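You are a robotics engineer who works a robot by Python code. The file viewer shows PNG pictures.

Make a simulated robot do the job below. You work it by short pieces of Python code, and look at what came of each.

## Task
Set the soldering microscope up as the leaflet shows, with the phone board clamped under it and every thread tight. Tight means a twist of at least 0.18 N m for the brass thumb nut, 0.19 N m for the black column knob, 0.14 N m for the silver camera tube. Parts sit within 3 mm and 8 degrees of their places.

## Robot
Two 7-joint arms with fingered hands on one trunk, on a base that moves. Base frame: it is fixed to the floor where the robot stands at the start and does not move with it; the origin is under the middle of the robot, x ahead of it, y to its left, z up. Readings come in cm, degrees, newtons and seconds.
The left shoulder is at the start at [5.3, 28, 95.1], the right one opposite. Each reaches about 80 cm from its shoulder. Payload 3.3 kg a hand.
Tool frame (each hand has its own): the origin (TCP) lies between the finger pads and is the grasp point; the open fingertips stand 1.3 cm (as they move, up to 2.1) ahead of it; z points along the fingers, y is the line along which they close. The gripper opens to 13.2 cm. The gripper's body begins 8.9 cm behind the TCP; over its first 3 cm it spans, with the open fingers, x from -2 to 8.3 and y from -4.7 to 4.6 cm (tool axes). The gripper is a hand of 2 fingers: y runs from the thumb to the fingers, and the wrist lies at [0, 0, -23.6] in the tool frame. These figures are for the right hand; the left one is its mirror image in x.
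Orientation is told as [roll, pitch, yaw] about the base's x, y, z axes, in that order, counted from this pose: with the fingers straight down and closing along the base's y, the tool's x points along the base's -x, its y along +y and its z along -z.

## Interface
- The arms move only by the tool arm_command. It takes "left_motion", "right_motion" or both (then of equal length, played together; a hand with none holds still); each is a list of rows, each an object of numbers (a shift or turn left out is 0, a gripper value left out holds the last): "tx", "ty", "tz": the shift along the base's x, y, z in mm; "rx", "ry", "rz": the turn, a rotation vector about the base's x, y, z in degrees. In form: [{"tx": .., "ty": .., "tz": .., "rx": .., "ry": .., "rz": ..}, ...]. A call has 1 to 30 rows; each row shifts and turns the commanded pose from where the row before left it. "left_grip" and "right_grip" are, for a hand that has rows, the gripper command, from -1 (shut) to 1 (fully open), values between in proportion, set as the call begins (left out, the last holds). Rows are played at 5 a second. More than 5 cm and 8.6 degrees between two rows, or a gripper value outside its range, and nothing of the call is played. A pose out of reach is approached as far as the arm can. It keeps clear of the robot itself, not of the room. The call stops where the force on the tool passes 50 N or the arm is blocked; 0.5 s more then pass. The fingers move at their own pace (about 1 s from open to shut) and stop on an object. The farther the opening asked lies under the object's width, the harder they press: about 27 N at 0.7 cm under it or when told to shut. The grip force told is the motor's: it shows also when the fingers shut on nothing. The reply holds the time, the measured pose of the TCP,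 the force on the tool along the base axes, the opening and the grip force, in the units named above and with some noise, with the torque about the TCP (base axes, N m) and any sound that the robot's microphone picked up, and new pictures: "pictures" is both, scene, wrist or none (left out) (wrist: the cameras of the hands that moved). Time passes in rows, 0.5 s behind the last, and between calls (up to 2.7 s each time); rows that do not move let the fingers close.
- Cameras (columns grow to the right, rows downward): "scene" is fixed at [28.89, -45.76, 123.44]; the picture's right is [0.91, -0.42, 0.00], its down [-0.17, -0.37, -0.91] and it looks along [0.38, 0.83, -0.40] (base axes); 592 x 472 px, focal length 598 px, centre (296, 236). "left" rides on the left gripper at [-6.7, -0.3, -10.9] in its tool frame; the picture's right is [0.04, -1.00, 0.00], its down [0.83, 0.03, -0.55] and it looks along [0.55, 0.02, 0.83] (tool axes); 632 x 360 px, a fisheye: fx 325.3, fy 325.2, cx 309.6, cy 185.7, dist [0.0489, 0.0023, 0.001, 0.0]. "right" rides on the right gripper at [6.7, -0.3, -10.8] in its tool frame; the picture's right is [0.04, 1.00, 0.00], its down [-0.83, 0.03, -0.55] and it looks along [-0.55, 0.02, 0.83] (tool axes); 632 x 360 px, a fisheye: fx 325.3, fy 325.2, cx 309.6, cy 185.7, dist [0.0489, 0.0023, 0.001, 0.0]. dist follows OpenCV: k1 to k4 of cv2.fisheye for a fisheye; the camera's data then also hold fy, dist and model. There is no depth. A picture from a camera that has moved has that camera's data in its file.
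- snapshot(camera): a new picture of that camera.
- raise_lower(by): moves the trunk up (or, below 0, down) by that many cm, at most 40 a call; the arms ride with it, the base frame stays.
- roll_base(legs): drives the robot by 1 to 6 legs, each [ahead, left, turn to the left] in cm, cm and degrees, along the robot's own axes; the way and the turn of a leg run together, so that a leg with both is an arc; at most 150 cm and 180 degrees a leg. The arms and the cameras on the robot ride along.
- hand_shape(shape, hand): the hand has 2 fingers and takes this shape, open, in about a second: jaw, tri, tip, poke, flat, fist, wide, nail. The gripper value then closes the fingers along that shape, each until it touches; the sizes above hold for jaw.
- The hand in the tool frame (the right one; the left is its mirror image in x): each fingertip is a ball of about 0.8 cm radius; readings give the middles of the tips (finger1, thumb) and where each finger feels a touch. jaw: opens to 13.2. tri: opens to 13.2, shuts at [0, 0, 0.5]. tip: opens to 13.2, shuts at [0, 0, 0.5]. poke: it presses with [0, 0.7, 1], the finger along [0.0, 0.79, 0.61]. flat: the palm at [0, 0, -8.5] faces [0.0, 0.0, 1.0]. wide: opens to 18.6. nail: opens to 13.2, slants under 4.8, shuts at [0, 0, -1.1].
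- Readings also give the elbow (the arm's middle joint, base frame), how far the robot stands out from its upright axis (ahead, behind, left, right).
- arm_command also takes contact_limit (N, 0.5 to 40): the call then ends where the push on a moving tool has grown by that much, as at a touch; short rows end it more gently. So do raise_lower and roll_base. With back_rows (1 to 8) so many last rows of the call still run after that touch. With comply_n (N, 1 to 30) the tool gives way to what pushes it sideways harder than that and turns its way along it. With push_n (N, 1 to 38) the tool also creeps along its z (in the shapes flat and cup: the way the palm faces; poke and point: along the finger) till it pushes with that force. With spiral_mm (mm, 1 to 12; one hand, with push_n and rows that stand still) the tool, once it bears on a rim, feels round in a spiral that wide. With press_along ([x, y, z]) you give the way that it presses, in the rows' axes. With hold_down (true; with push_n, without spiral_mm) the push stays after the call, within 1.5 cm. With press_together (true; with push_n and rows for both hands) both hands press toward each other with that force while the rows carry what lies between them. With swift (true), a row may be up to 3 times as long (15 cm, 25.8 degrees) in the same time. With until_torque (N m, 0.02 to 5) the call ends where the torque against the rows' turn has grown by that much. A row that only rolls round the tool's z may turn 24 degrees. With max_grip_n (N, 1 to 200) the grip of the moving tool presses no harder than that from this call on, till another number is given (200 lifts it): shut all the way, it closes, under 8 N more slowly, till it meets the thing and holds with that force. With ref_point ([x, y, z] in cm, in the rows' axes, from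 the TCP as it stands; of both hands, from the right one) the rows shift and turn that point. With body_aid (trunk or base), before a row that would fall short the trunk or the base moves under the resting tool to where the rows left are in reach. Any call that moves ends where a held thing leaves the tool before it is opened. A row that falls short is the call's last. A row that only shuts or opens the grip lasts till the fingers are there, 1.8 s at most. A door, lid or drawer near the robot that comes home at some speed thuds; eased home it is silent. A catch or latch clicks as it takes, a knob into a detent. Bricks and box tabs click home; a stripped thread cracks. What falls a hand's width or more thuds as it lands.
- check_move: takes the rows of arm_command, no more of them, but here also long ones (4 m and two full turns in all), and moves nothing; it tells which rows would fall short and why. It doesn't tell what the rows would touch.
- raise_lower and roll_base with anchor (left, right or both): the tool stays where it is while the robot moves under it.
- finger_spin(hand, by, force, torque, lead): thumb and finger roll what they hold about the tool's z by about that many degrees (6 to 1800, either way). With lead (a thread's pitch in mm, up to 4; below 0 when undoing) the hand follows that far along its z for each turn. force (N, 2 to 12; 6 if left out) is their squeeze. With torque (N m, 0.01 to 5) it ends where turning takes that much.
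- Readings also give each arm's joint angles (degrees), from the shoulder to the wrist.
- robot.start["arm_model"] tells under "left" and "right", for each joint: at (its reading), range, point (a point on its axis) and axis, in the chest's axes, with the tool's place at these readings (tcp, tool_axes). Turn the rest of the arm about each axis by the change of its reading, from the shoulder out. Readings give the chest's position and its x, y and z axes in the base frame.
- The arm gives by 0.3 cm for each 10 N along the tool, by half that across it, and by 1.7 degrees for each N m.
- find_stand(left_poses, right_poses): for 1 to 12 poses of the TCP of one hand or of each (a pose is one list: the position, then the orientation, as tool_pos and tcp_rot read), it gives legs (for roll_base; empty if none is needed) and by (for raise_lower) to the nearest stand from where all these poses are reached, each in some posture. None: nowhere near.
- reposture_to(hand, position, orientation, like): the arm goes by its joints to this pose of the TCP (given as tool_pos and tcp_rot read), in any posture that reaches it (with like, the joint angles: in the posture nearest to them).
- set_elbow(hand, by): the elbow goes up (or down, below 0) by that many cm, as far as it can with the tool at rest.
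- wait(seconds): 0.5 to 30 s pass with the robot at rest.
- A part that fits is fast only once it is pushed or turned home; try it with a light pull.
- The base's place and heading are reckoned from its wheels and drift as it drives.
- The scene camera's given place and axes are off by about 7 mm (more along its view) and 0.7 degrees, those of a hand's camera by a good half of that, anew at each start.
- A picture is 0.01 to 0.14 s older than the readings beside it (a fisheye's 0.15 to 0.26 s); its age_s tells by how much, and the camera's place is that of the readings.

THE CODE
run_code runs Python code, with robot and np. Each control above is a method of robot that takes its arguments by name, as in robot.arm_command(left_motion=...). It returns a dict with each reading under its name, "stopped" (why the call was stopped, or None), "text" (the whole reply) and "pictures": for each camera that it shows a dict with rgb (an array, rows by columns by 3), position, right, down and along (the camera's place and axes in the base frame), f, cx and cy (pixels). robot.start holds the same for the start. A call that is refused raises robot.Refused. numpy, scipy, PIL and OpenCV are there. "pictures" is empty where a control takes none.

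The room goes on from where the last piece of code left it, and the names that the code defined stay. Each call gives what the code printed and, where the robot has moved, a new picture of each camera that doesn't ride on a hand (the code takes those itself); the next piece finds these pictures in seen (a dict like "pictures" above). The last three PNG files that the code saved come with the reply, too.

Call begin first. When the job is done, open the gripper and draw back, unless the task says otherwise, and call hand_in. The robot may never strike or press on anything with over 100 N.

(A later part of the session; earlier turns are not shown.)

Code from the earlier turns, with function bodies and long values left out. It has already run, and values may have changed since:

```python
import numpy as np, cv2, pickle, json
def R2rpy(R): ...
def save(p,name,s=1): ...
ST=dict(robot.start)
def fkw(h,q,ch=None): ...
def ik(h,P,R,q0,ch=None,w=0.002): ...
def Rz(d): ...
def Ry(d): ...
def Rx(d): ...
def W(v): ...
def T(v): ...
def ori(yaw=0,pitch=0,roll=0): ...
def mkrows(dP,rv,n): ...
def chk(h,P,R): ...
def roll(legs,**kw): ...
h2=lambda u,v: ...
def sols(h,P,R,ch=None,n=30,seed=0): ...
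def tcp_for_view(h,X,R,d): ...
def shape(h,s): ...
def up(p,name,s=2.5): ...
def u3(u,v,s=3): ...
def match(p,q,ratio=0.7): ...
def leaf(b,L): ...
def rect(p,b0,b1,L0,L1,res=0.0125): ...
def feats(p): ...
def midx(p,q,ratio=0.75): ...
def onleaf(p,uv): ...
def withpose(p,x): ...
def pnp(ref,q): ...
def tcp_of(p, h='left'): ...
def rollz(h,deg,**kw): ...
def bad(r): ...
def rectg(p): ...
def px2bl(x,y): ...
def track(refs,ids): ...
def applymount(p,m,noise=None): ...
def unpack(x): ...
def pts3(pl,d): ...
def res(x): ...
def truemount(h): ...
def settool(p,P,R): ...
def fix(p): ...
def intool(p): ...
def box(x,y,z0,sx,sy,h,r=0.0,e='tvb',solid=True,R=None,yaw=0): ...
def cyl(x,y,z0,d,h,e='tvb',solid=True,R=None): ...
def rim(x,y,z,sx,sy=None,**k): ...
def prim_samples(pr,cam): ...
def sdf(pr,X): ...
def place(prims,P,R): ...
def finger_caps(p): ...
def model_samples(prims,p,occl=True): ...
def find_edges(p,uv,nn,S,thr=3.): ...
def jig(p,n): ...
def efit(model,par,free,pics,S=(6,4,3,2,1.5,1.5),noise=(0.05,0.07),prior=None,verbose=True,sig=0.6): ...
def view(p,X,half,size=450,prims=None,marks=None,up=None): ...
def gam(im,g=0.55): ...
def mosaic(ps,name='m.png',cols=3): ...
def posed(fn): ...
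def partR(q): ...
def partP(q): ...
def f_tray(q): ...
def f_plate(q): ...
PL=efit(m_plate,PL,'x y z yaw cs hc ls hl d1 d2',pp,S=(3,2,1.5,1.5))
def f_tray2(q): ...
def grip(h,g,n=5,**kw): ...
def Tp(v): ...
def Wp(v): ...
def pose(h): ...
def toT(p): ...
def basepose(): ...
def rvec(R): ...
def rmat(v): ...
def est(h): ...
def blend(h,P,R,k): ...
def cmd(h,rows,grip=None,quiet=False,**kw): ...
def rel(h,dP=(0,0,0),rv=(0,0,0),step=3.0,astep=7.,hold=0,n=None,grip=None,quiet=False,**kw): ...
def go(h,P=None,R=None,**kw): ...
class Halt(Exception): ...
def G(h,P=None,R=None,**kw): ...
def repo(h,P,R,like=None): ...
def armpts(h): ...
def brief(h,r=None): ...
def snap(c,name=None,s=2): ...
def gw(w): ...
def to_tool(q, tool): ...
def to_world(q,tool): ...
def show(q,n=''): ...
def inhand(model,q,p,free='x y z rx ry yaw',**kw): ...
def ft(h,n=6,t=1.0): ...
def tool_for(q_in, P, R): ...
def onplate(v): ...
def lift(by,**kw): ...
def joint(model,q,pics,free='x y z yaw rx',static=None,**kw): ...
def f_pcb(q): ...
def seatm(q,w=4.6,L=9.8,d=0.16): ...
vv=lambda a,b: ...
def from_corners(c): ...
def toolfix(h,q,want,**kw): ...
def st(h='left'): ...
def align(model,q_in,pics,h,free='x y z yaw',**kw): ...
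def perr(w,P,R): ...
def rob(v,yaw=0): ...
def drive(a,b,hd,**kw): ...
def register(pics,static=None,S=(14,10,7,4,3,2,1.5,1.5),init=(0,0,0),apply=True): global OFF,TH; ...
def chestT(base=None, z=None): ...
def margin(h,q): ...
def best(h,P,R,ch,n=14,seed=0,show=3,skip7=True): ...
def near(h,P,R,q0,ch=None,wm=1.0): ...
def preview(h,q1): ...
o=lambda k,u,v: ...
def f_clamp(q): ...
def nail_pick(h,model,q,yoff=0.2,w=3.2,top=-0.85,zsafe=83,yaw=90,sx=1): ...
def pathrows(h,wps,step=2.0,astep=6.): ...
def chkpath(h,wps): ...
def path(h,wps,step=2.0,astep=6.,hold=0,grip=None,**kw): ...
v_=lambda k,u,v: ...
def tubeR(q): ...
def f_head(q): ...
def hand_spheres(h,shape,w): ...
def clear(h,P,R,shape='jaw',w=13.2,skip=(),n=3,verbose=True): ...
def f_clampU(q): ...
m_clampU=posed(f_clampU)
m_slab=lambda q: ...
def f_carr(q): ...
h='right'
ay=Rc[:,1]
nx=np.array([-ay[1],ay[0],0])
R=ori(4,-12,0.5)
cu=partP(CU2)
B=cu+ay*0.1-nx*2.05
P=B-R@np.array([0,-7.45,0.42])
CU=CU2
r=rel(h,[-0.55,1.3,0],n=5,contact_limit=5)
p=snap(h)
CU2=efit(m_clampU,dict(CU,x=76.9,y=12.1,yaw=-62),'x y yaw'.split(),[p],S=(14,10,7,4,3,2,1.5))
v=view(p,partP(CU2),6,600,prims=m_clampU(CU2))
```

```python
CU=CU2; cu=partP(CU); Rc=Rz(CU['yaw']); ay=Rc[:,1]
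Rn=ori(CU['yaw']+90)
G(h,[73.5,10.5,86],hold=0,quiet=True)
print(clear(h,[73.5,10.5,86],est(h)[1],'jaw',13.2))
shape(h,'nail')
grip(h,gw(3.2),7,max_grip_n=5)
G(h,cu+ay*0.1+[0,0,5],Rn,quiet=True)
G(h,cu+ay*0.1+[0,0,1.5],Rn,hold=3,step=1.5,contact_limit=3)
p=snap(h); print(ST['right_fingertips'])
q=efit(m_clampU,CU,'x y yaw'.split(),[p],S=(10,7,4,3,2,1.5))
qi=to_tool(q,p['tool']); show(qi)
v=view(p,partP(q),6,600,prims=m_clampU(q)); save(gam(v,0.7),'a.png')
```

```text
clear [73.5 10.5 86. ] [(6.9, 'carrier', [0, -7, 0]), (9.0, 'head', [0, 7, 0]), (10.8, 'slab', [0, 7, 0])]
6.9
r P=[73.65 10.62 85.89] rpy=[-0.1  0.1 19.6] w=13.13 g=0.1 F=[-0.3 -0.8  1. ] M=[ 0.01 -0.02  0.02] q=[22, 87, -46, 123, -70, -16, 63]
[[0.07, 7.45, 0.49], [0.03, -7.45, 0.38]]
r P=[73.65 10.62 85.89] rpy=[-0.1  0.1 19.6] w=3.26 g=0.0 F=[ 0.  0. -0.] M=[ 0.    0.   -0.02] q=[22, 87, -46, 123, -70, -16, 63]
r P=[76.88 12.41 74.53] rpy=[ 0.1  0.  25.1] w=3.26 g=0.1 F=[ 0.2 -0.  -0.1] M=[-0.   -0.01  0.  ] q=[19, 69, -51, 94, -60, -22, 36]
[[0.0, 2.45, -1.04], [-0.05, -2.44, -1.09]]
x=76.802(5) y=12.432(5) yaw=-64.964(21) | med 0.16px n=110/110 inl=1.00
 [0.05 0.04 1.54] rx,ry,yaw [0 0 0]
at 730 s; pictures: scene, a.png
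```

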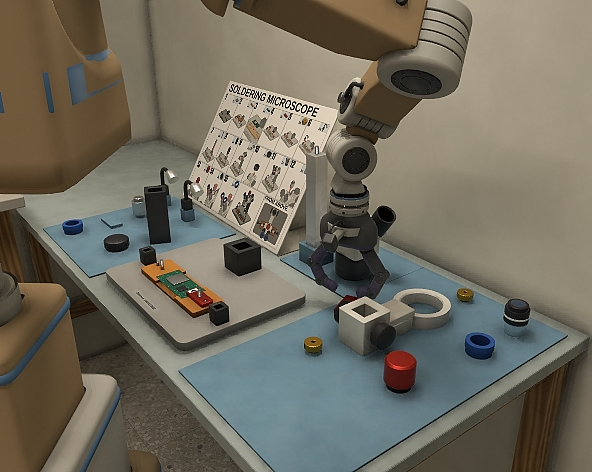

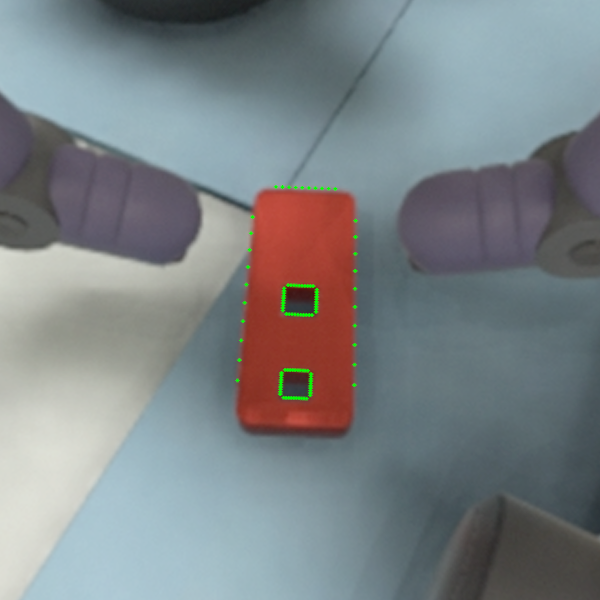

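```python
CU=q
go(h,[None,None,72.7],step=1,quiet=True,contact_limit=3)
r=rel(h,[0,0,-0.9],n=9,contact_limit=2.5)
r=rel(h,n=3,push_n=3)
r=rel(h,n=6,grip=-1,max_grip_n=5,push_n=3); print(ST['right_fingertips'])
r=rel(h,[0,0,0.8],n=1,hold=1)
p=snap(h); 
qi=inhand(m_clampU,dict(to_tool(CU,(est(h)[0]-[0,0,0.8],est(h)[1]))),p); show(qi)
v=view(p,est(h)[0],5,600,prims=m_clampU(to_world(qi,p['tool']))); save(gam(v,0.7),'a.png')
```

```text
r P=[76.65 12.34 72.11] rpy=[ 0.1  0.  25.1] w=3.34 g=0.0 F=[-0.  -0.1 -0.2] M=[ 0.01 -0.02  0.  ] q=[18, 66, -52, 89, -56, -22, 32] STOP:stopped in row 9 (right hand): the force on the tool changed by as much as was asked; the commanded pose now lies on the row's line, as far along as the tool got | stopped in row 9 (right hand): the force on the tool changed by as much as was asked; the commanded pose now lies on the row's line, as far along as the tool got
r P=[76.69 12.31 72.09] rpy=[ 0.  0. 25.] w=3.34 g=0.1 F=[ 0.1 -0.2  2.5] M=[-0.03 -0.03  0.02] q=[18, 66, -52, 89, -56, -22, 32] | right_touch: [[-0.01, 2.0, -0.3], [-0.04, -2.41, -0.19]]
r P=[76.63 12.26 72.03] rpy=[ 0.   0.  25.1] w=1.87 g=4.6 F=[-0.2 -0.1  2.5] M=[ 0.   -0.04 -0.02] q=[18, 66, -52, 89, -56, -22, 32] | right_touch: [[0.01, 0.94, -0.98], [0.01, -1.37, -0.91]]
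[[-0.04, 1.61, -1.17], [0.02, -1.88, -1.25]]
r P=[76.66 12.29 72.79] rpy=[ 0.1  0.  25. ] w=1.84 g=5.0 F=[-0.1  0.4 -0.6] M=[0.   0.01 0.01] q=[18, 67, -52, 91, -57, -22, 33] | right_touch: [[-0.02, 1.01, -1.0], [-0.07, -1.19, -0.95]]
x=-0.040(4) y=-0.048(1) z=-0.956(6) rx=-0.248(49) ry=2.292(148) yaw=0.175(23) | med 0.22px n=102/102 inl=0.88
  world [76.72 12.25 73.77] rx,ry,yaw [  1.97   1.19 -64.81]
 [-0.04 -0.05 -0.96] rx,ry,yaw [-0.25  2.29  0.18]
at 737 s; pictures: scene, a.png
```

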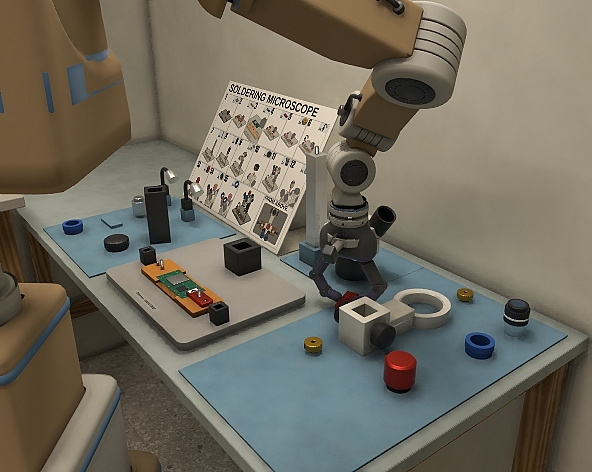

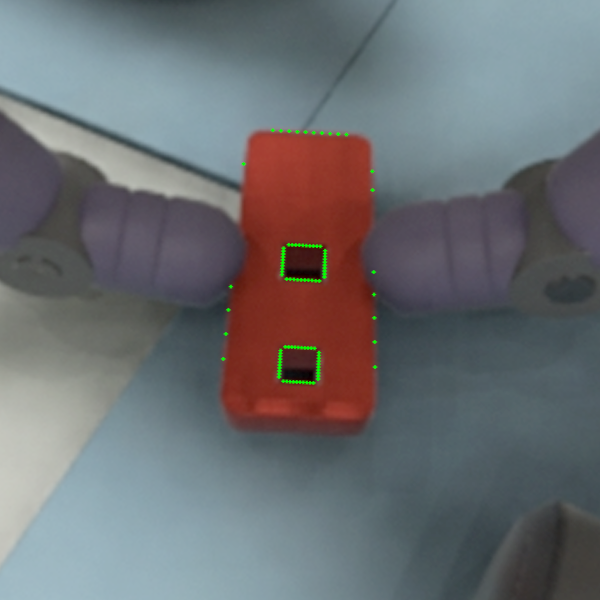

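```python
QI=qi
Pt,Rt=tool_for(QI,[65.5,17.92,73.79+0.6],Rz(0)); print(Pt,R2rpy(Rt))
Rt=ori(90); Pt=np.array([65.5,17.92,74.39])-Rt@partP(QI); print(Pt)
wps=[([76.6,12.3,74.2],est(h)[1]),([72.5,14.2,74.3],ori(35)),([68.5,16.3,74.3],ori(65)),([Pt[0],Pt[1],74.2],Rt)]
for P_,R_ in wps: clear(h,P_,R_,'nail',1.9)
chkpath(h,wps)
```

```text
[65.49 17.88 73.43] [-2.27 -0.22 89.9 ]
[65.45 17.88 73.43]
clear [76.6 12.3 74.2] [(2.0, 'carrier', [0, -4, -3]), (2.8, 'head', [0, 0, -11]), (2.8, 'slab', [0, 4, -2])]
clear [72.5 14.2 74.3] [(1.2, 'slab', [0, 3, -2]), (2.0, 'carrier', [0, -4, -3]), (5.2, 'head', [0, -2, -11])]
clear [68.5 16.3 74.3] [(0.8, 'slab', [0, 2, -1]), (4.5, 'plate', [0, 6, -5]), (5.2, 'carrier', [0, -5, -4])]
clear [65.5 17.9 74.2] [(0.7, 'slab', [0, 2, -1]), (1.5, 'plate', [0, 5, -3]), (8.0, 'carrier', [8, 0, -12])]
every row is in reach
right fingertips at the last pose, as now bent (base frame): [[58.3, 31.9, 75.3], [61.7, 32.7, 75.4]]
at 737 s; pictures: scene
```

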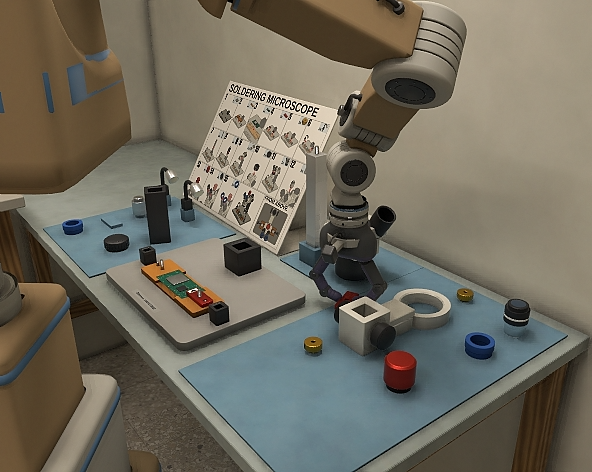

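```python
path(h,wps,step=1.0,astep=5,hold=1)
p=snap(h)
qi=inhand(m_clampU,QI,p); show(qi)
v=view(p,est(h)[0],7,700,prims=m_clampU(to_world(qi,p['tool']))+m_slab(PL)); save(gam(v,0.7),'a.png')
```

```text
r P=[65.47 17.74 74.03] rpy=[ 0.2  0.1 89.6] w=1.76 g=4.8 F=[-0.9  0.1 -0.1] M=[ 0.    0.   -0.02] q=[23, 59, -61, 111, -67, -39, -4] | right_touch: [[0.07, 0.89, -0.74], [0.0, -1.26, -0.52]]
x=-0.103(4) y=-0.061(1) z=-0.827(7) rx=0.559(52) ry=2.353(146) yaw=-0.133(23) | med 0.18px n=100/100 inl=0.84
  world [65.56 17.94 74.97] rx,ry,yaw [ 0.53  2.43 -0.4 ]
 [-0.1  -0.06 -0.83] rx,ry,yaw [ 0.56  2.35 -0.13]
Traceback (most recent call last):
  File "code132", line 4, in <module>
    v=view(p,est(h)[0],7,700,prims=m_clampU(to_world(qi,p['tool']))+m_slab(PL)); save(gam(v,0.7),'a.png')
                                                                    ~~~~~~^^^^
  File "code110", line 6, in <lambda>
    m_slab=lambda q:place([box(q['xc'],0,-q['t'],q['sa'],q['sb'],q['t'],1.5,e='t')],PLP,PLR)
                               ~^^^^^^
KeyError: 'xc'
at 742 s; pictures: scene
```

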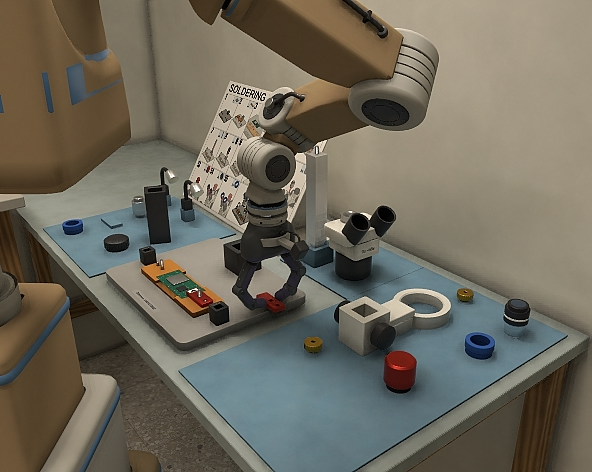

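```python
r=rel(h,[0,0.03,-0.7],n=5,contact_limit=2)
grip(h,gw(3.4),4)
rel(h,[0,0,5],n=3,hold=2)
p=snap(h)
q=efit(m_clampU,dict(CU,x=65.56,y=17.95,z=74.41,yaw=0),'x y yaw'.split(),[p],S=(10,7,4,3,2,1.5))
SLB=dict(xc=4.0,t=1.45,sa=23.5,sb=30)
v=view(p,partP(q),7,700,prims=m_clampU(q)+m_slab(SLB)); save(gam(v,0.7),'a.png')
```

```text
r P=[65.6  17.81 73.86] rpy=[ 0.2  0.1 89.5] w=1.74 g=5.3 F=[-0.1 -0.3  0.1] M=[ 0.01 -0.04 -0.01] q=[23, 58, -61, 110, -67, -39, -5] STOP:stopped in row 4 (right hand): the force on the tool changed by as much as was asked; the commanded pose now lies on the row's line, as far along as the tool got | right_touch: [[0.03, 0.91, -0.61], [0.03, -1.34, -0.52]] / stopped in row 4 (right hand): the force on the tool changed by as much as was asked; the commanded pose now lies on the row's line, as far along as the tool got
r P=[65.46 17.89 73.89] rpy=[ 0.2  0.1 89.5] w=3.29 g=0.0 F=[-0.2 -0.1  0.1] M=[-0.04 -0.03  0.  ] q=[23, 58, -61, 110, -67, -39, -5]
r P=[65.55 17.8  78.96] rpy=[ 0.1  0.1 90. ] w=3.29 g=0.0 F=[-0.2 -0.2  0.2] M=[ 0.01 -0.02  0.  ] q=[33, 63, -66, 121, -76, -35, 9]
x=65.662(5) y=17.851(5) yaw=-0.278(25) | med 0.17px n=110/110 inl=0.96
at 746 s; pictures: scene, a.png
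```

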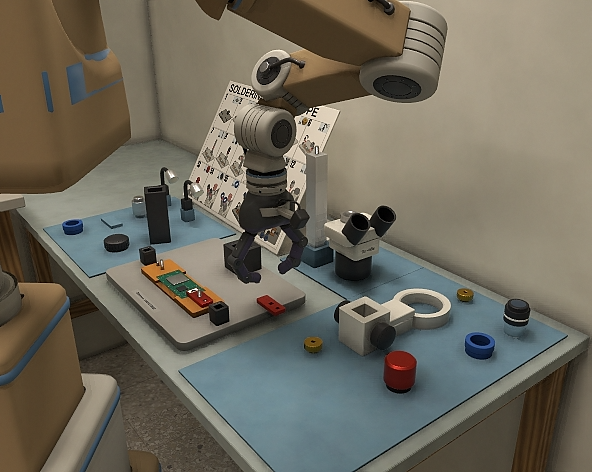

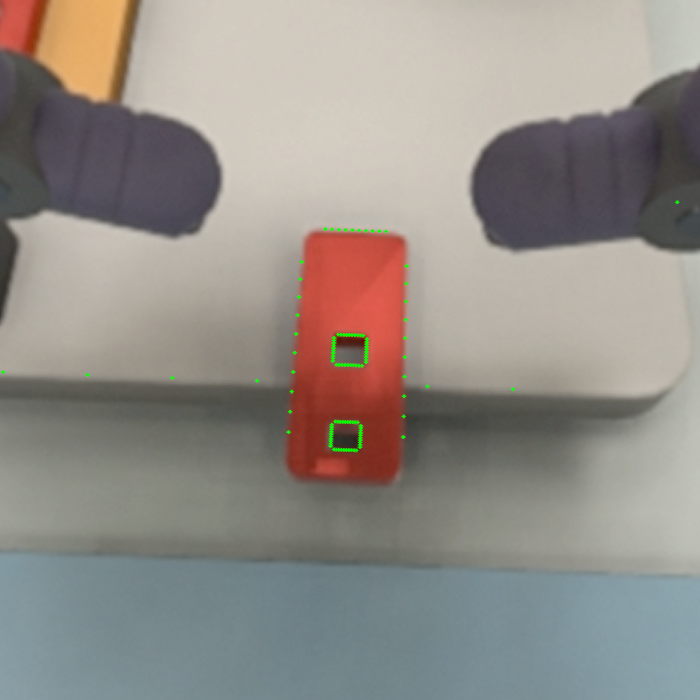

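```python
CU=q; cu=partP(CU)
rel(h,[0,-1,4],n=2,quiet=True)
shape(h,'jaw'); grip(h,gw(3.4),6,max_grip_n=10); print(ST['right_fingertips'])
Bc=cu+Rz(CU['yaw'])@[0,-1.72,-0.31]
def tcpB(B,R,zt=0.55): return np.asarray(B,float)-R@[0,0,zt]
R1=ori(90,0,30); R2=ori(90,0,-22)
clear(h,tcpB(Bc,R1),R1,'jaw',3.4)
wps=[(tcpB(Bc+[0,-1.5,3],R1),R1),(tcpB(Bc,R1),R1),(tcpB([65.6,12.8,77],R1),R1),(tcpB([65.6,12.8,77],R2),R2),(tcpB([65.6,21,77],R2),R2),(tcpB([65.6,22.5,75],R2),R2),(tcpB([65.6,22.5,75],ori(90,0,10)),ori(90,0,10))]
for P_,R_ in wps: clear(h,P_,R_,'jaw',2.2)
chkpath(h,wps)
```

```text
r P=[65.56 16.74 83.03] rpy=[ 0.2  0.1 90. ] w=12.59 g=0.1 F=[-0.6 -0.6 -0.7] M=[ 0.    0.   -0.02] q=[43, 68, -72, 131, -80, -30, 17]
[[0.01, 7.15, 0.57], [0.06, -7.24, 0.49]]
r P=[65.56 16.73 83.03] rpy=[ 0.2  0.1 90. ] w=3.33 g=0.0 F=[-0.  -0.1  0. ] M=[ 0.01 -0.    0.03] q=[43, 68, -72, 131, -80, -30, 17]
[[-0.04, 2.58, 0.53], [-0.03, -2.44, 0.36]]
clear [65.7 15.9 74.6] [(0.5, 'slab', [0, 3, 0]), (2.7, 'carrier', [8, 0, -12]), (3.6, 'plate', [0, 4, -1])]
clear [65.7 14.4 77.6] [(3.5, 'slab', [0, 2, 0]), (4.9, 'carrier', [0, -5, -4]), (5.4, 'plate', [0, 3, -1])]
clear [65.7 15.9 74.6] [(0.5, 'slab', [0, 2, 0]), (2.7, 'carrier', [8, 0, -12]), (4.0, 'plate', [0, 4, -2])]
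clear [65.6 12.5 77.5] [(3.5, 'carrier', [0, -4, -3]), (4.8, 'slab', [0, 2, 0]), (5.5, 'nut2', [0, 2, 0])]
clear [65.6 13.  77.5] [(4.7, 'slab', [0, 2, 0]), (5.0, 'carrier', [0, -2, 0]), (5.4, 'plate', [0, 4, -3])]
clear [65.6 21.2 77.5] [(2.4, 'slab', [0, 2, 0]), (3.5, 'plate', [0, 3, -1]), (9.4, 'head', [0, -5, -4])]
clear [65.6 22.7 75.5] [(0.4, 'slab', [0, 2, 0]), (3.5, 'plate', [0, 4, -2]), (9.5, 'head', [0, -5, -4])]
clear [65.6 22.4 75.5] [(0.4, 'slab', [0, 2, 0]), (2.8, 'plate', [0, 4, -3]), (9.2, 'carrier', [8, 0, -12])]
every row is in reach
right fingertips at the last pose, as now bent (base frame): [[56.4, 36.3, 75.0], [61.2, 37.4, 75.1]]
at 751 s; pictures: scene
```

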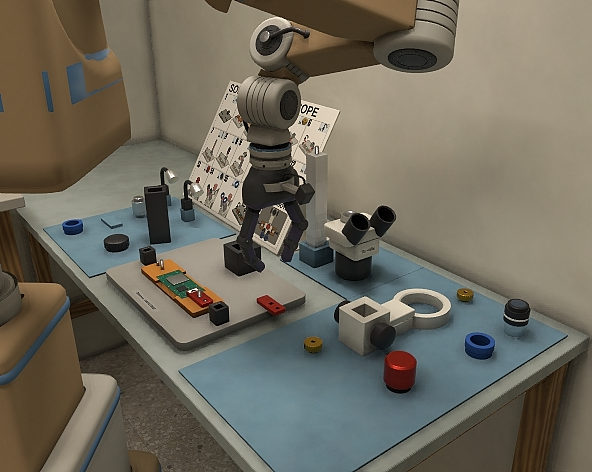

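```python
path(h,[(tcpB(Bc+[0,-1.5,3],R1),R1)],hold=2)
pA=snap(h)
G(h,tcpB(Bc+[0,-0.6,0.3],R1,0.48),R1,hold=3,step=1.2,contact_limit=3)
p=snap(h); print(ST['right_fingertips'])
q=efit(m_clampU,CU,'x y z yaw'.split(),[pA,p],S=(10,7,4,3,2,1.5))
q2=efit(m_clampU,q,'x y z'.split(),[p],S=(4,3,2,1.5))
v=view(p,partP(q),5,700,prims=m_clampU(q2),marks=[p['tool'][0]+p['tool'][1]@t for t in np.array(ST['right_fingertips'])]); save(gam(v,0.7),'a.png')
```

```text
r P=[65.61 14.49 77.39] rpy=[ -0.  -30.2  90. ] w=3.33 g=0.1 F=[ 0.   0.5 -0.1] M=[ 0.01 -0.01 -0.01] q=[7, 85, -86, 117, 13, -12, -43]
r P=[65.46 15.36 74.85] rpy=[  0.  -30.3  90. ] w=3.33 g=0.0 F=[0.1 0.1 0.1] M=[-0.02 -0.01 -0.03] q=[8, 80, -85, 111, 12, -12, -43]
[[-0.04, 2.58, 0.53], [-0.03, -2.44, 0.36]]
x=65.644(4) y=18.020(6) z=74.411(4) yaw=-0.853(17) | med 0.15px n=220/220 inl=1.00
x=65.593(5) y=18.045(8) z=74.417(6) | med 0.17px n=110/110 inl=1.00
at 754 s; pictures: scene, a.png
```

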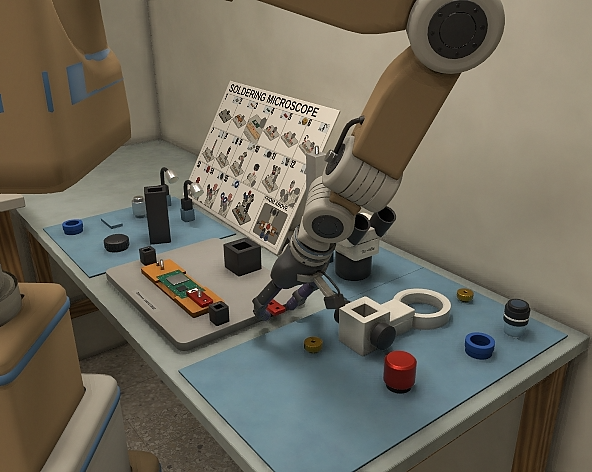

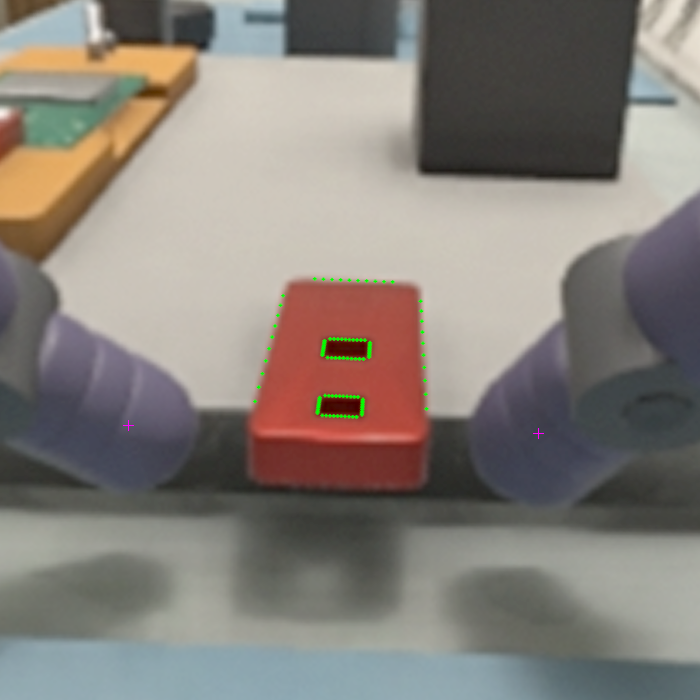

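```python
CU=q2
qi=to_tool(q2,p['tool'])
Bt=partP(qi)+partR(qi)@[0,-1.75,-0.33]      # wanted ball centre in tool frame
d=p['tool'][1]@(Bt-np.array([0,0.03,0.52])); print(d)
rel(h,d,n=3,hold=2,contact_limit=3)
p0=snap(h); qi=inhand(m_clampU,to_tool(q2,p0['tool']),p0,free='x y z')
print('ball in clamp frame',partR(qi).T@(np.array([0,0,0.52])-partP(qi)))
```

```text
[ 0.05  0.69 -0.26]
r P=[65.76 15.96 74.53] rpy=[  0.  -30.3  90. ] w=3.33 g=0.0 F=[-0.1  0.3 -0.6] M=[-0.03  0.01  0.02] q=[8, 79, -85, 111, 11, -12, -43]
x=-1.770(4) y=0.036(0) z=1.172(5) | med 0.14px n=110/110 inl=1.00
  world [65.67 18.11 74.41] rx,ry,yaw [-0.05 -0.03 -0.85]
ball in clamp frame [ 0.06 -1.86 -0.33]
at 756 s; pictures: scene
```

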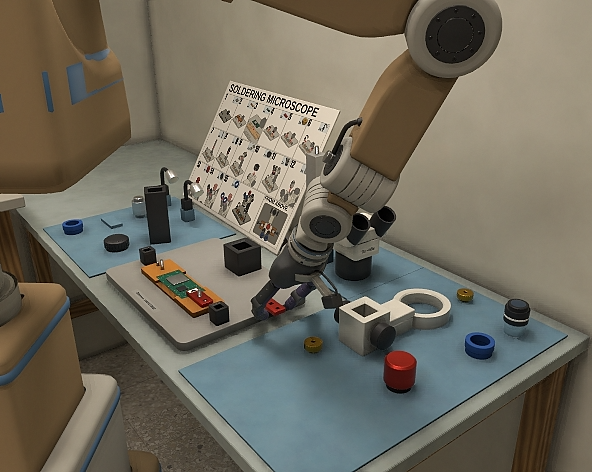

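```python
rel(h,[0,0.08,0],n=1,quiet=True)
grip(h,-1,7,max_grip_n=10); print(ST['right_fingertips'])
rel(h,[0,0,0.5],n=2,hold=2); print(ST['right_fingertips'])
p=snap(h); qi=inhand(m_clampU,qi,p)
tp=np.array(ST['right_fingertips'])
print('balls in clamp frame',[partR(qi).T@(t-partP(qi)) for t in tp])
v=view(p,est(h)[0],5,700,prims=m_clampU(to_world(qi,p['tool']))); save(gam(v,0.7),'a.png')
```

```text
r P=[65.69 16.07 74.49] rpy=[  0.  -30.3  90. ] w=1.7 g=10.1 F=[ 0.1 -0.  -0.1] M=[0. 0. 0.] q=[8, 79, -85, 111, 11, -13, -43] | right_touch: [[-0.02, 1.02, 0.49], [0.01, -1.25, 0.46]]
[[0.05, 1.63, 0.45], [0.02, -1.76, 0.34]]
r P=[65.61 16.12 75.19] rpy=[ -0.1 -30.2  90. ] w=1.7 g=10.0 F=[-0.2  0.  -0.3] M=[0.   0.   0.01] q=[8, 80, -84, 112, 10, -13, -43] | right_touch: [[0.03, 0.96, 0.51], [0.04, -1.18, 0.51]]
[[0.05, 1.63, 0.45], [0.02, -1.76, 0.34]]
x=-1.400(9) y=-0.015(1) z=0.934(13) rx=-5.954(26) ry=-0.157(112) yaw=0.157(23) | med 0.12px n=97/98 inl=0.97
  world [65.7  17.78 74.98] rx,ry,yaw [-5.99 -0.13 -0.71]
balls in clamp frame [array([-1.63, -1.48, -0.46]), array([ 1.76, -1.47, -0.36])]
at 759 s; pictures: scene, a.png
```

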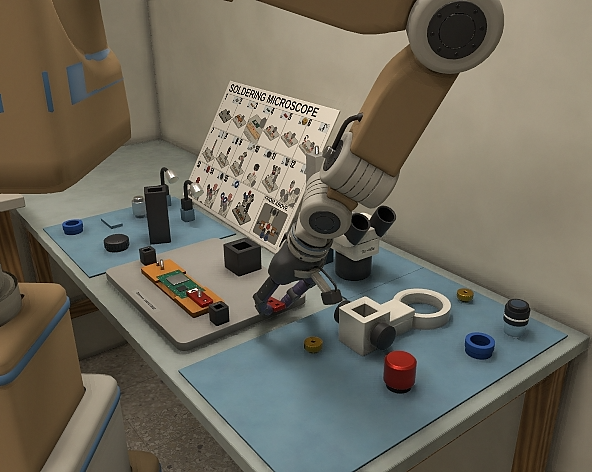

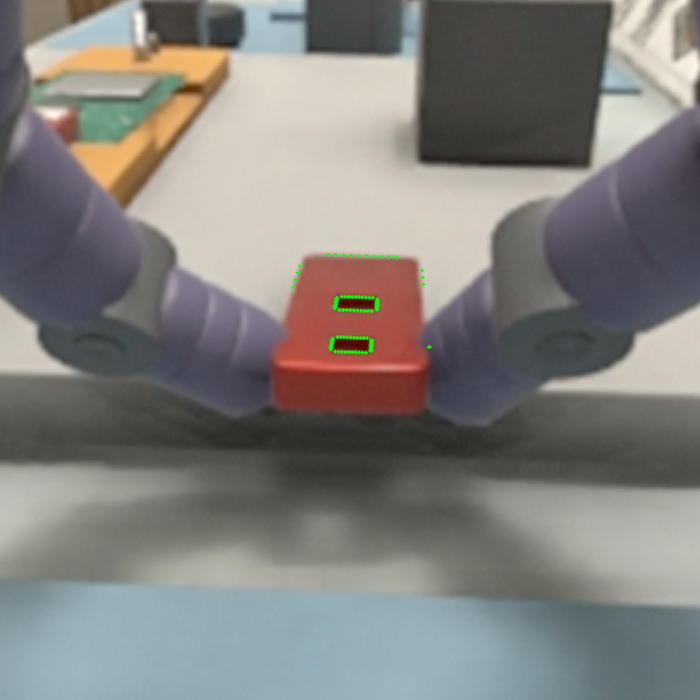

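```python
QI=qi
path(h,[(tcpB([65.6,15.5,77.1],R1,0.45),R1),(tcpB([65.6,13.5,77.1],ori(90,0,10),0.45),ori(90,0,10)),(tcpB([65.6,13.3,77.1],ori(90,0,-15),0.45),ori(90,0,-15))],step=1,astep=5,hold=2)
p=snap(h); s=snap('scene'); print(ST['right_fingertips'])
v=view(p,est(h)[0]-[0,0,1.5],6,600); v2=view(s,est(h)[0],8,600,up=[0,0,1]); mosaic([gam(v,0.7),gam(v2,0.7)],'a.png')
```

```text
r P=[65.56 13.51 77.56] rpy=[-0.3 15.2 89.6] w=1.69 g=9.8 F=[-0.1 -0.4 -0.2] M=[-0.01  0.    0.03] q=[50, 55, -89, 114, -84, -30, 21] | right_touch: [[-0.01, 1.12, 0.45], [0.01, -1.04, 0.53]]
[[0.03, 1.5, 0.45], [0.0, -1.72, 0.44]]
at 763 s; pictures: scene, a.png
```

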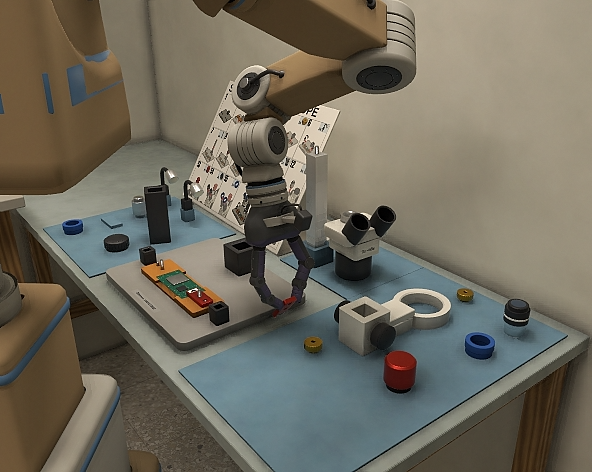

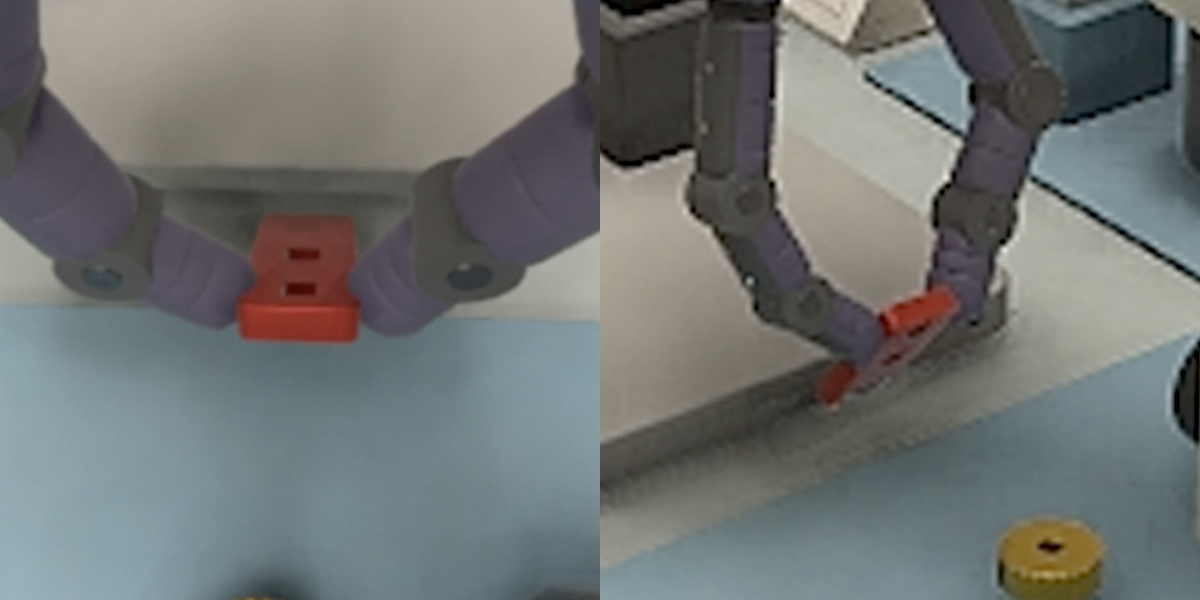

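```python
qi=inhand(m_clampU,QI,p)
tp=np.array(ST['right_fingertips'])
print('balls in clamp frame',[partR(qi).T@(t-partP(qi)) for t in tp])
w_=to_world(qi,p['tool'])
for c in ([0,2.8,0],[0,2.8,-0.62]): print(partP(w_)+partR(w_)@c)
print(est(h)[0]+est(h)[1]@tp.mean(0))
```

```text
x=-1.649(18) y=0.012(1) z=1.521(26) rx=-7.925(47) ry=-1.880(228) yaw=0.891(87) | med 0.09px n=42/95 inl=0.98
  world [65.6  14.65 75.64] rx,ry,yaw [-53.37  -1.77  -0.17]
balls in clamp frame [array([-1.49, -1.98, -0.15]), array([ 1.73, -1.97, -0.23])]
[65.66 16.35 73.39]
[65.68 15.85 73.02]
[65.72 13.33 77.12]
at 763 s; pictures: none, as the robot has not moved
```

```python
Rm=ori(90,0,-15)
wps=[(tcpB([65.6,14.2,76.6],Rm,0.45),Rm),(tcpB([65.6,15.5,76.85],Rm,0.45),Rm),(tcpB([65.6,17.0,77.05],Rm,0.45),Rm),(tcpB([65.6,18.6,77.0],ori(90,0,-8),0.45),ori(90,0,-8))]
r=path(h,wps,step=0.5,astep=4,hold=1,contact_limit=6)
p=snap(h); s=snap('scene'); print(ST['right_fingertips'])
v=view(p,est(h)[0]-[0,0,1.5],6,600); v2=view(s,est(h)[0],8,600,up=[0,0,1]); mosaic([gam(v,0.7),gam(v2,0.7)],'a.png')
```

```text
r P=[65.48 18.82 77.47] rpy=[-0.1  8.3 90.2] w=1.33 g=9.8 F=[ 0.6 -1.4  0.8] M=[ 0.01 -0.02 -0.01] q=[66, 52, -108, 114, -68, -26, 21] | right_touch: [[-0.02, 1.1, 0.53], [0.04, -1.13, 0.47]]
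[[-0.01, 1.29, 0.53], [0.0, -1.4, 0.36]]
at 766 s; pictures: scene, a.png
```

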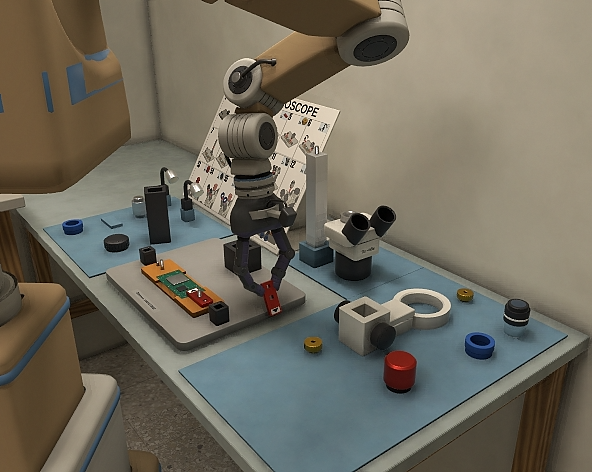

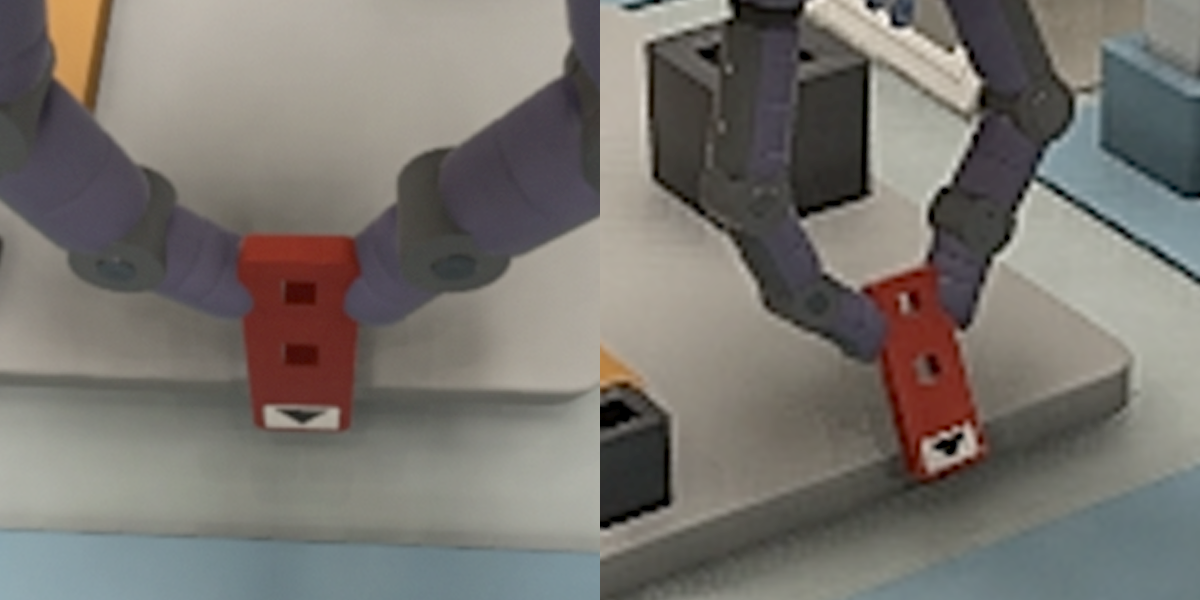

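```python
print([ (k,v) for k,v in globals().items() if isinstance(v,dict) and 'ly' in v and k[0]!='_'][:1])
LB=[v for k,v in globals().items() if isinstance(v,dict) and 'ly' in v][0]; LB={k:LB[k] for k in('ly','lw','ll')}; print(LB)
def f_cl2(q): return [box(0,0.1,-0.62,2.2,5.4,0.62,0.25,e='tb'),rim(0,0,0,.66,.66),rim(0,-1.8,0,.56,.56),rim(0,LB['ly'],0,LB['lw'],LB['ll'])]
m_cl2=posed(f_cl2)
Bw=est(h)[0]+est(h)[1]@[0,0,0.45]
Rg=Rx(60)@Rz(180); Pg=Bw-Rg@[0,-1.6,-0.3]
g=dict(x=Pg[0],y=Pg[1],z=Pg[2],rx=60,ry=0,yaw=180)
q=efit(m_cl2,g,'x y z rx ry yaw'.split(),[p],S=(14,10,7,4,3,2,1.5),noise=(0.001,0.001))
qi=to_tool(q,p['tool']); tp=np.array(ST['right_fingertips'])
print('balls in clamp frame',[partR(qi).T@(t-partP(qi)) for t in tp])
print('touch',[partR(qi).T@(np.array(t)-partP(qi)) for t in ST['right_touch']])
v=view(p,partP(q),4,800,prims=m_cl2(q),marks=[p['tool'][0]+p['tool'][1]@t for t in tp]); save(gam(v,0.7),'a.png')
```

```text
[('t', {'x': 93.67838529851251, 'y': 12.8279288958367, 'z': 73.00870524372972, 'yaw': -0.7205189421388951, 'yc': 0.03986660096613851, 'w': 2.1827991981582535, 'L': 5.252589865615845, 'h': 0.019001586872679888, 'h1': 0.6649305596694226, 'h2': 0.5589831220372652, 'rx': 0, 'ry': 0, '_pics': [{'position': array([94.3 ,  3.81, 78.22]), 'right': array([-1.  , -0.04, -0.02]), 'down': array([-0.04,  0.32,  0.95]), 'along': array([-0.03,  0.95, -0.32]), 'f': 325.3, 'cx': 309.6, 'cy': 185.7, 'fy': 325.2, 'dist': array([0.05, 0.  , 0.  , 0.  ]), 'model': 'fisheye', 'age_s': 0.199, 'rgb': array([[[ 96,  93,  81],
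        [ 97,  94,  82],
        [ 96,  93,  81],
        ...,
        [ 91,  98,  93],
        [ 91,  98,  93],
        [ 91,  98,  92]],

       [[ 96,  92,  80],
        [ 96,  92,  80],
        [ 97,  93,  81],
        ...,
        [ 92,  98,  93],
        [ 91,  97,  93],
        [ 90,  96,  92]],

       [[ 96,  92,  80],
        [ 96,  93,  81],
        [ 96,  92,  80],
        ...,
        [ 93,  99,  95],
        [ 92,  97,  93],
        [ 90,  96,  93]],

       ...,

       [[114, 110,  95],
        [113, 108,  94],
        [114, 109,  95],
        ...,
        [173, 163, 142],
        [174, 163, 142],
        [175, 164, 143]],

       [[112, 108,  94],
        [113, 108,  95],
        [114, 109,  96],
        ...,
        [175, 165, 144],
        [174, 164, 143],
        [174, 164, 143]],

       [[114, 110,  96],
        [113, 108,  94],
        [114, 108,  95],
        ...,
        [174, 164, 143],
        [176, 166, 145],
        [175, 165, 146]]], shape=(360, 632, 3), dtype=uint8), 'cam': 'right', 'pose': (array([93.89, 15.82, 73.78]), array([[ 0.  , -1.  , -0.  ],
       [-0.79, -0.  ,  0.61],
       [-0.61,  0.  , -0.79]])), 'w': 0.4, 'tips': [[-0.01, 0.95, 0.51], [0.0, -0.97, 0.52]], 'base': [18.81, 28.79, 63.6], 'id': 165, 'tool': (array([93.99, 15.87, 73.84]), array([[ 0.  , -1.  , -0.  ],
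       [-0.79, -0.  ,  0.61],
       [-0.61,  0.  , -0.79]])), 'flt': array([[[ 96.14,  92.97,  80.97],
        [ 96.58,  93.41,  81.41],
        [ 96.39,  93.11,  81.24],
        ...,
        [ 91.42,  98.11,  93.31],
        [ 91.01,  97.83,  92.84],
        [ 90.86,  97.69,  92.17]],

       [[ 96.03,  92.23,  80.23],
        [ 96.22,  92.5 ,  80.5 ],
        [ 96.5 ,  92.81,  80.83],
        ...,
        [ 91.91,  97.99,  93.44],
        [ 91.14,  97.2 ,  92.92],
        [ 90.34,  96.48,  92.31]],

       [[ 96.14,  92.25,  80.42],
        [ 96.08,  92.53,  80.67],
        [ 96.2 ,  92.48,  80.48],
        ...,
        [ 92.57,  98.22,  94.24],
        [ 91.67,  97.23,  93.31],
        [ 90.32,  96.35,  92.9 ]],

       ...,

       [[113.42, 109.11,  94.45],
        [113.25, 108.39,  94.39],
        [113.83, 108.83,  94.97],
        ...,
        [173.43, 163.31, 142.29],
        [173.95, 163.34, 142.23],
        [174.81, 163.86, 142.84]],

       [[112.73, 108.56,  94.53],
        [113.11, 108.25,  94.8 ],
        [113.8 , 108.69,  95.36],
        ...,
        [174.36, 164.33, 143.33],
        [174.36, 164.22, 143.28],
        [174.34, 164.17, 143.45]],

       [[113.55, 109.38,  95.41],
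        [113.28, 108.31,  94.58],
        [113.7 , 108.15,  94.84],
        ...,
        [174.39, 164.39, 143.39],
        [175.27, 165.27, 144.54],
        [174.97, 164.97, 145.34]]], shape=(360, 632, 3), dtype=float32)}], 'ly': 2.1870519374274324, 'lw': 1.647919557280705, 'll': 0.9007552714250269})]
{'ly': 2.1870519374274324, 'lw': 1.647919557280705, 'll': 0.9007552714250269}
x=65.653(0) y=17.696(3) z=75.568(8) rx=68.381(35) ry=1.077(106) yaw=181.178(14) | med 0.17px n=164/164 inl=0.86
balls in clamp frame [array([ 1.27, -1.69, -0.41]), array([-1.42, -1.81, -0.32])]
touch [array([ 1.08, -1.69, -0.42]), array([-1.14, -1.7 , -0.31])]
at 766 s; pictures: a.png
```

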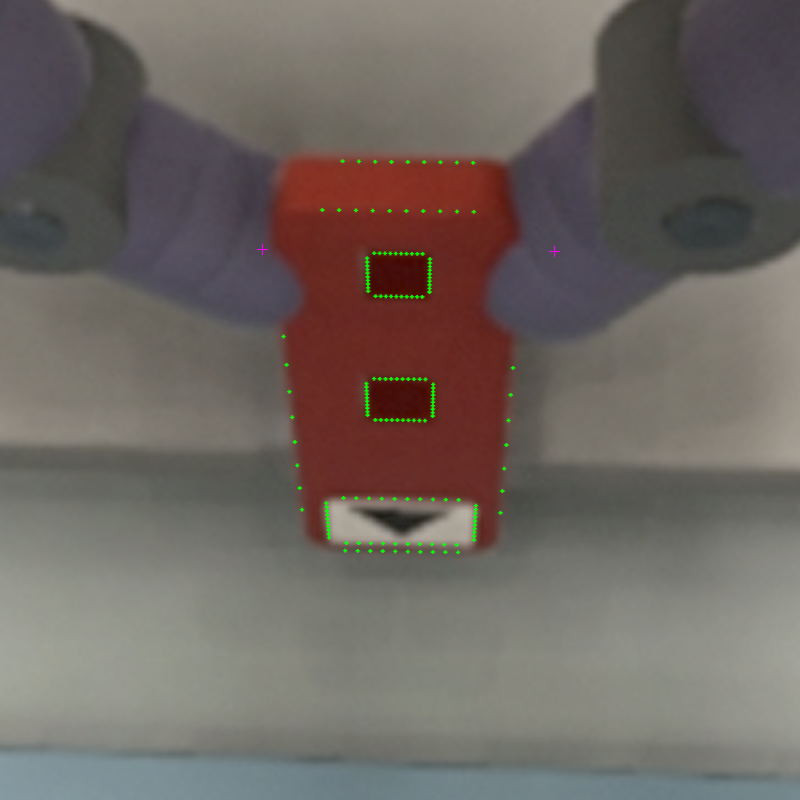

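```python
QI=qi
def wB(b,z,ro): R=ori(90,0,ro); return (tcpB([65.6,b,z],R,0.45),R)
wps=[wB(20.0,76.7,-4),wB(21.0,76.1,0),wB(22.3,75.4,4)]
r=path(h,wps,step=0.5,astep=4,hold=1,contact_limit=6,max_grip_n=6,grip=-1)
p=snap(h); s=snap('scene'); print(ST['right_fingertips'])
v=view(p,est(h)[0]-[0,1.5,1],5,600); v2=view(s,est(h)[0],8,600,up=[0,0,1]); mosaic([gam(v,0.7),gam(v2,0.7)],'a.png')
```

```text
r P=[65.41 22.33 75.82] rpy=[ 0.1 -3.8 90.3] w=1.39 g=6.3 F=[ 0.4  0.2 -0.1] M=[-0.02 -0.01  0.01] q=[60, 57, -107, 114, -51, -32, 7] | right_touch: [[0.11, 1.12, 0.48], [0.05, -1.13, 0.37]]
[[-0.01, 1.29, 0.53], [-0.03, -1.36, 0.28]]
at 768 s; pictures: scene, a.png
```

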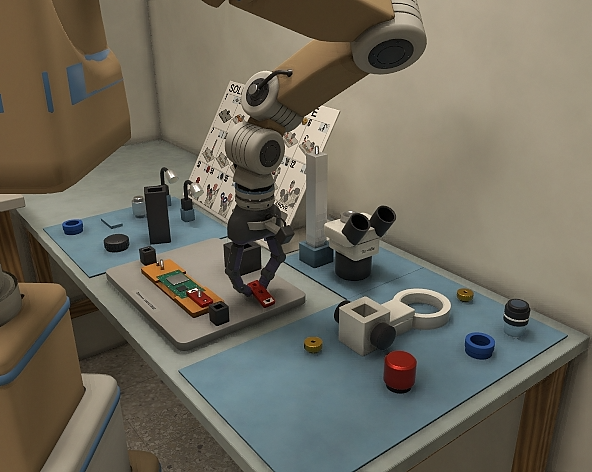

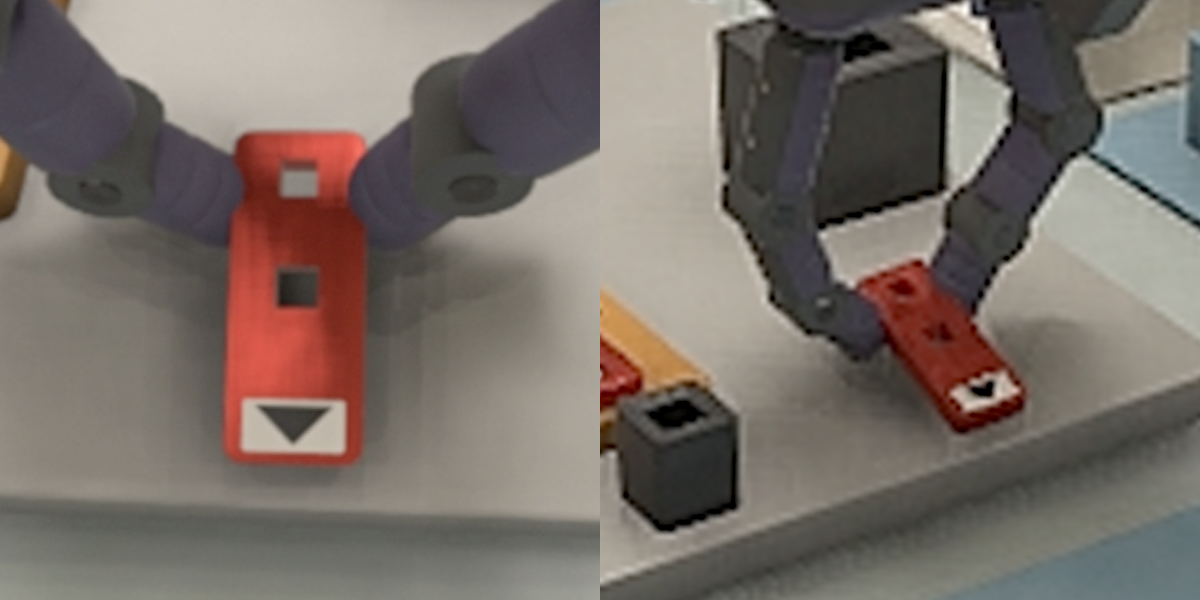

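```python
r=path(h,[wB(22.8,74.95,11)],step=0.3,astep=2,hold=1,contact_limit=6)
r=path(h,[wB(22.8,76.2,8),wB(23,77,0)],step=1,astep=4,hold=2,max_grip_n=10,grip=-1)
p=snap(h); print(ST['right_fingertips'])
Bw=est(h)[0]+est(h)[1]@[0,0,0.42]
Rg=Rx(0)@Rz(180); Pg=Bw-Rg@[0,-1.75,-0.36]
g=dict(x=Pg[0],y=Pg[1],z=Pg[2],rx=0,ry=0,yaw=180)
qi=inhand(m_cl2,to_tool(g,p['tool']),p,S=(14,10,7,4,3,2,1.5)); tp=np.array(ST['right_fingertips'])
print('balls in clamp frame',[partR(qi).T@(t-partP(qi)) for t in tp])
q=to_world(qi,p['tool'])
v=view(p,partP(q),4,700,prims=m_cl2(q)); save(gam(v,0.7),'a.png')
```

```text
r P=[65.69 22.7  75.39] rpy=[ -0.1 -10.9  90. ] w=1.39 g=6.6 F=[-0.2  0.7  0.4] M=[0.   0.01 0.  ] q=[55, 63, -107, 115, -36, -33, -5] | right_touch: [[0.01, 1.14, 0.46], [-0.01, -1.14, 0.27]]
r P=[65.46 22.98 77.43] rpy=[ 0.3 -0.2 89.9] w=1.31 g=10.5 F=[ 0.6 -0.5  0.3] M=[-0.02  0.   -0.02] q=[64, 53, -105, 114, -61, -29, 16] | right_touch: [[0.01, 0.95, 0.45], [0.0, -1.19, 0.46]]
[[0.03, 1.2, 0.42], [-0.02, -1.31, 0.34]]
x=1.548(1) y=-0.028(0) z=0.362(3) rx=-15.248(74) ry=-3.356(353) yaw=-0.233(14) | med 0.25px n=151/154 inl=0.74
  world [65.57 21.41 77.08] rx,ry,yaw [ 15.19   3.27 179.83]
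balls in clamp frame [array([ 1.2 , -1.45, -0.52]), array([-1.3 , -1.52, -0.32])]
at 771 s; pictures: scene, a.png
```

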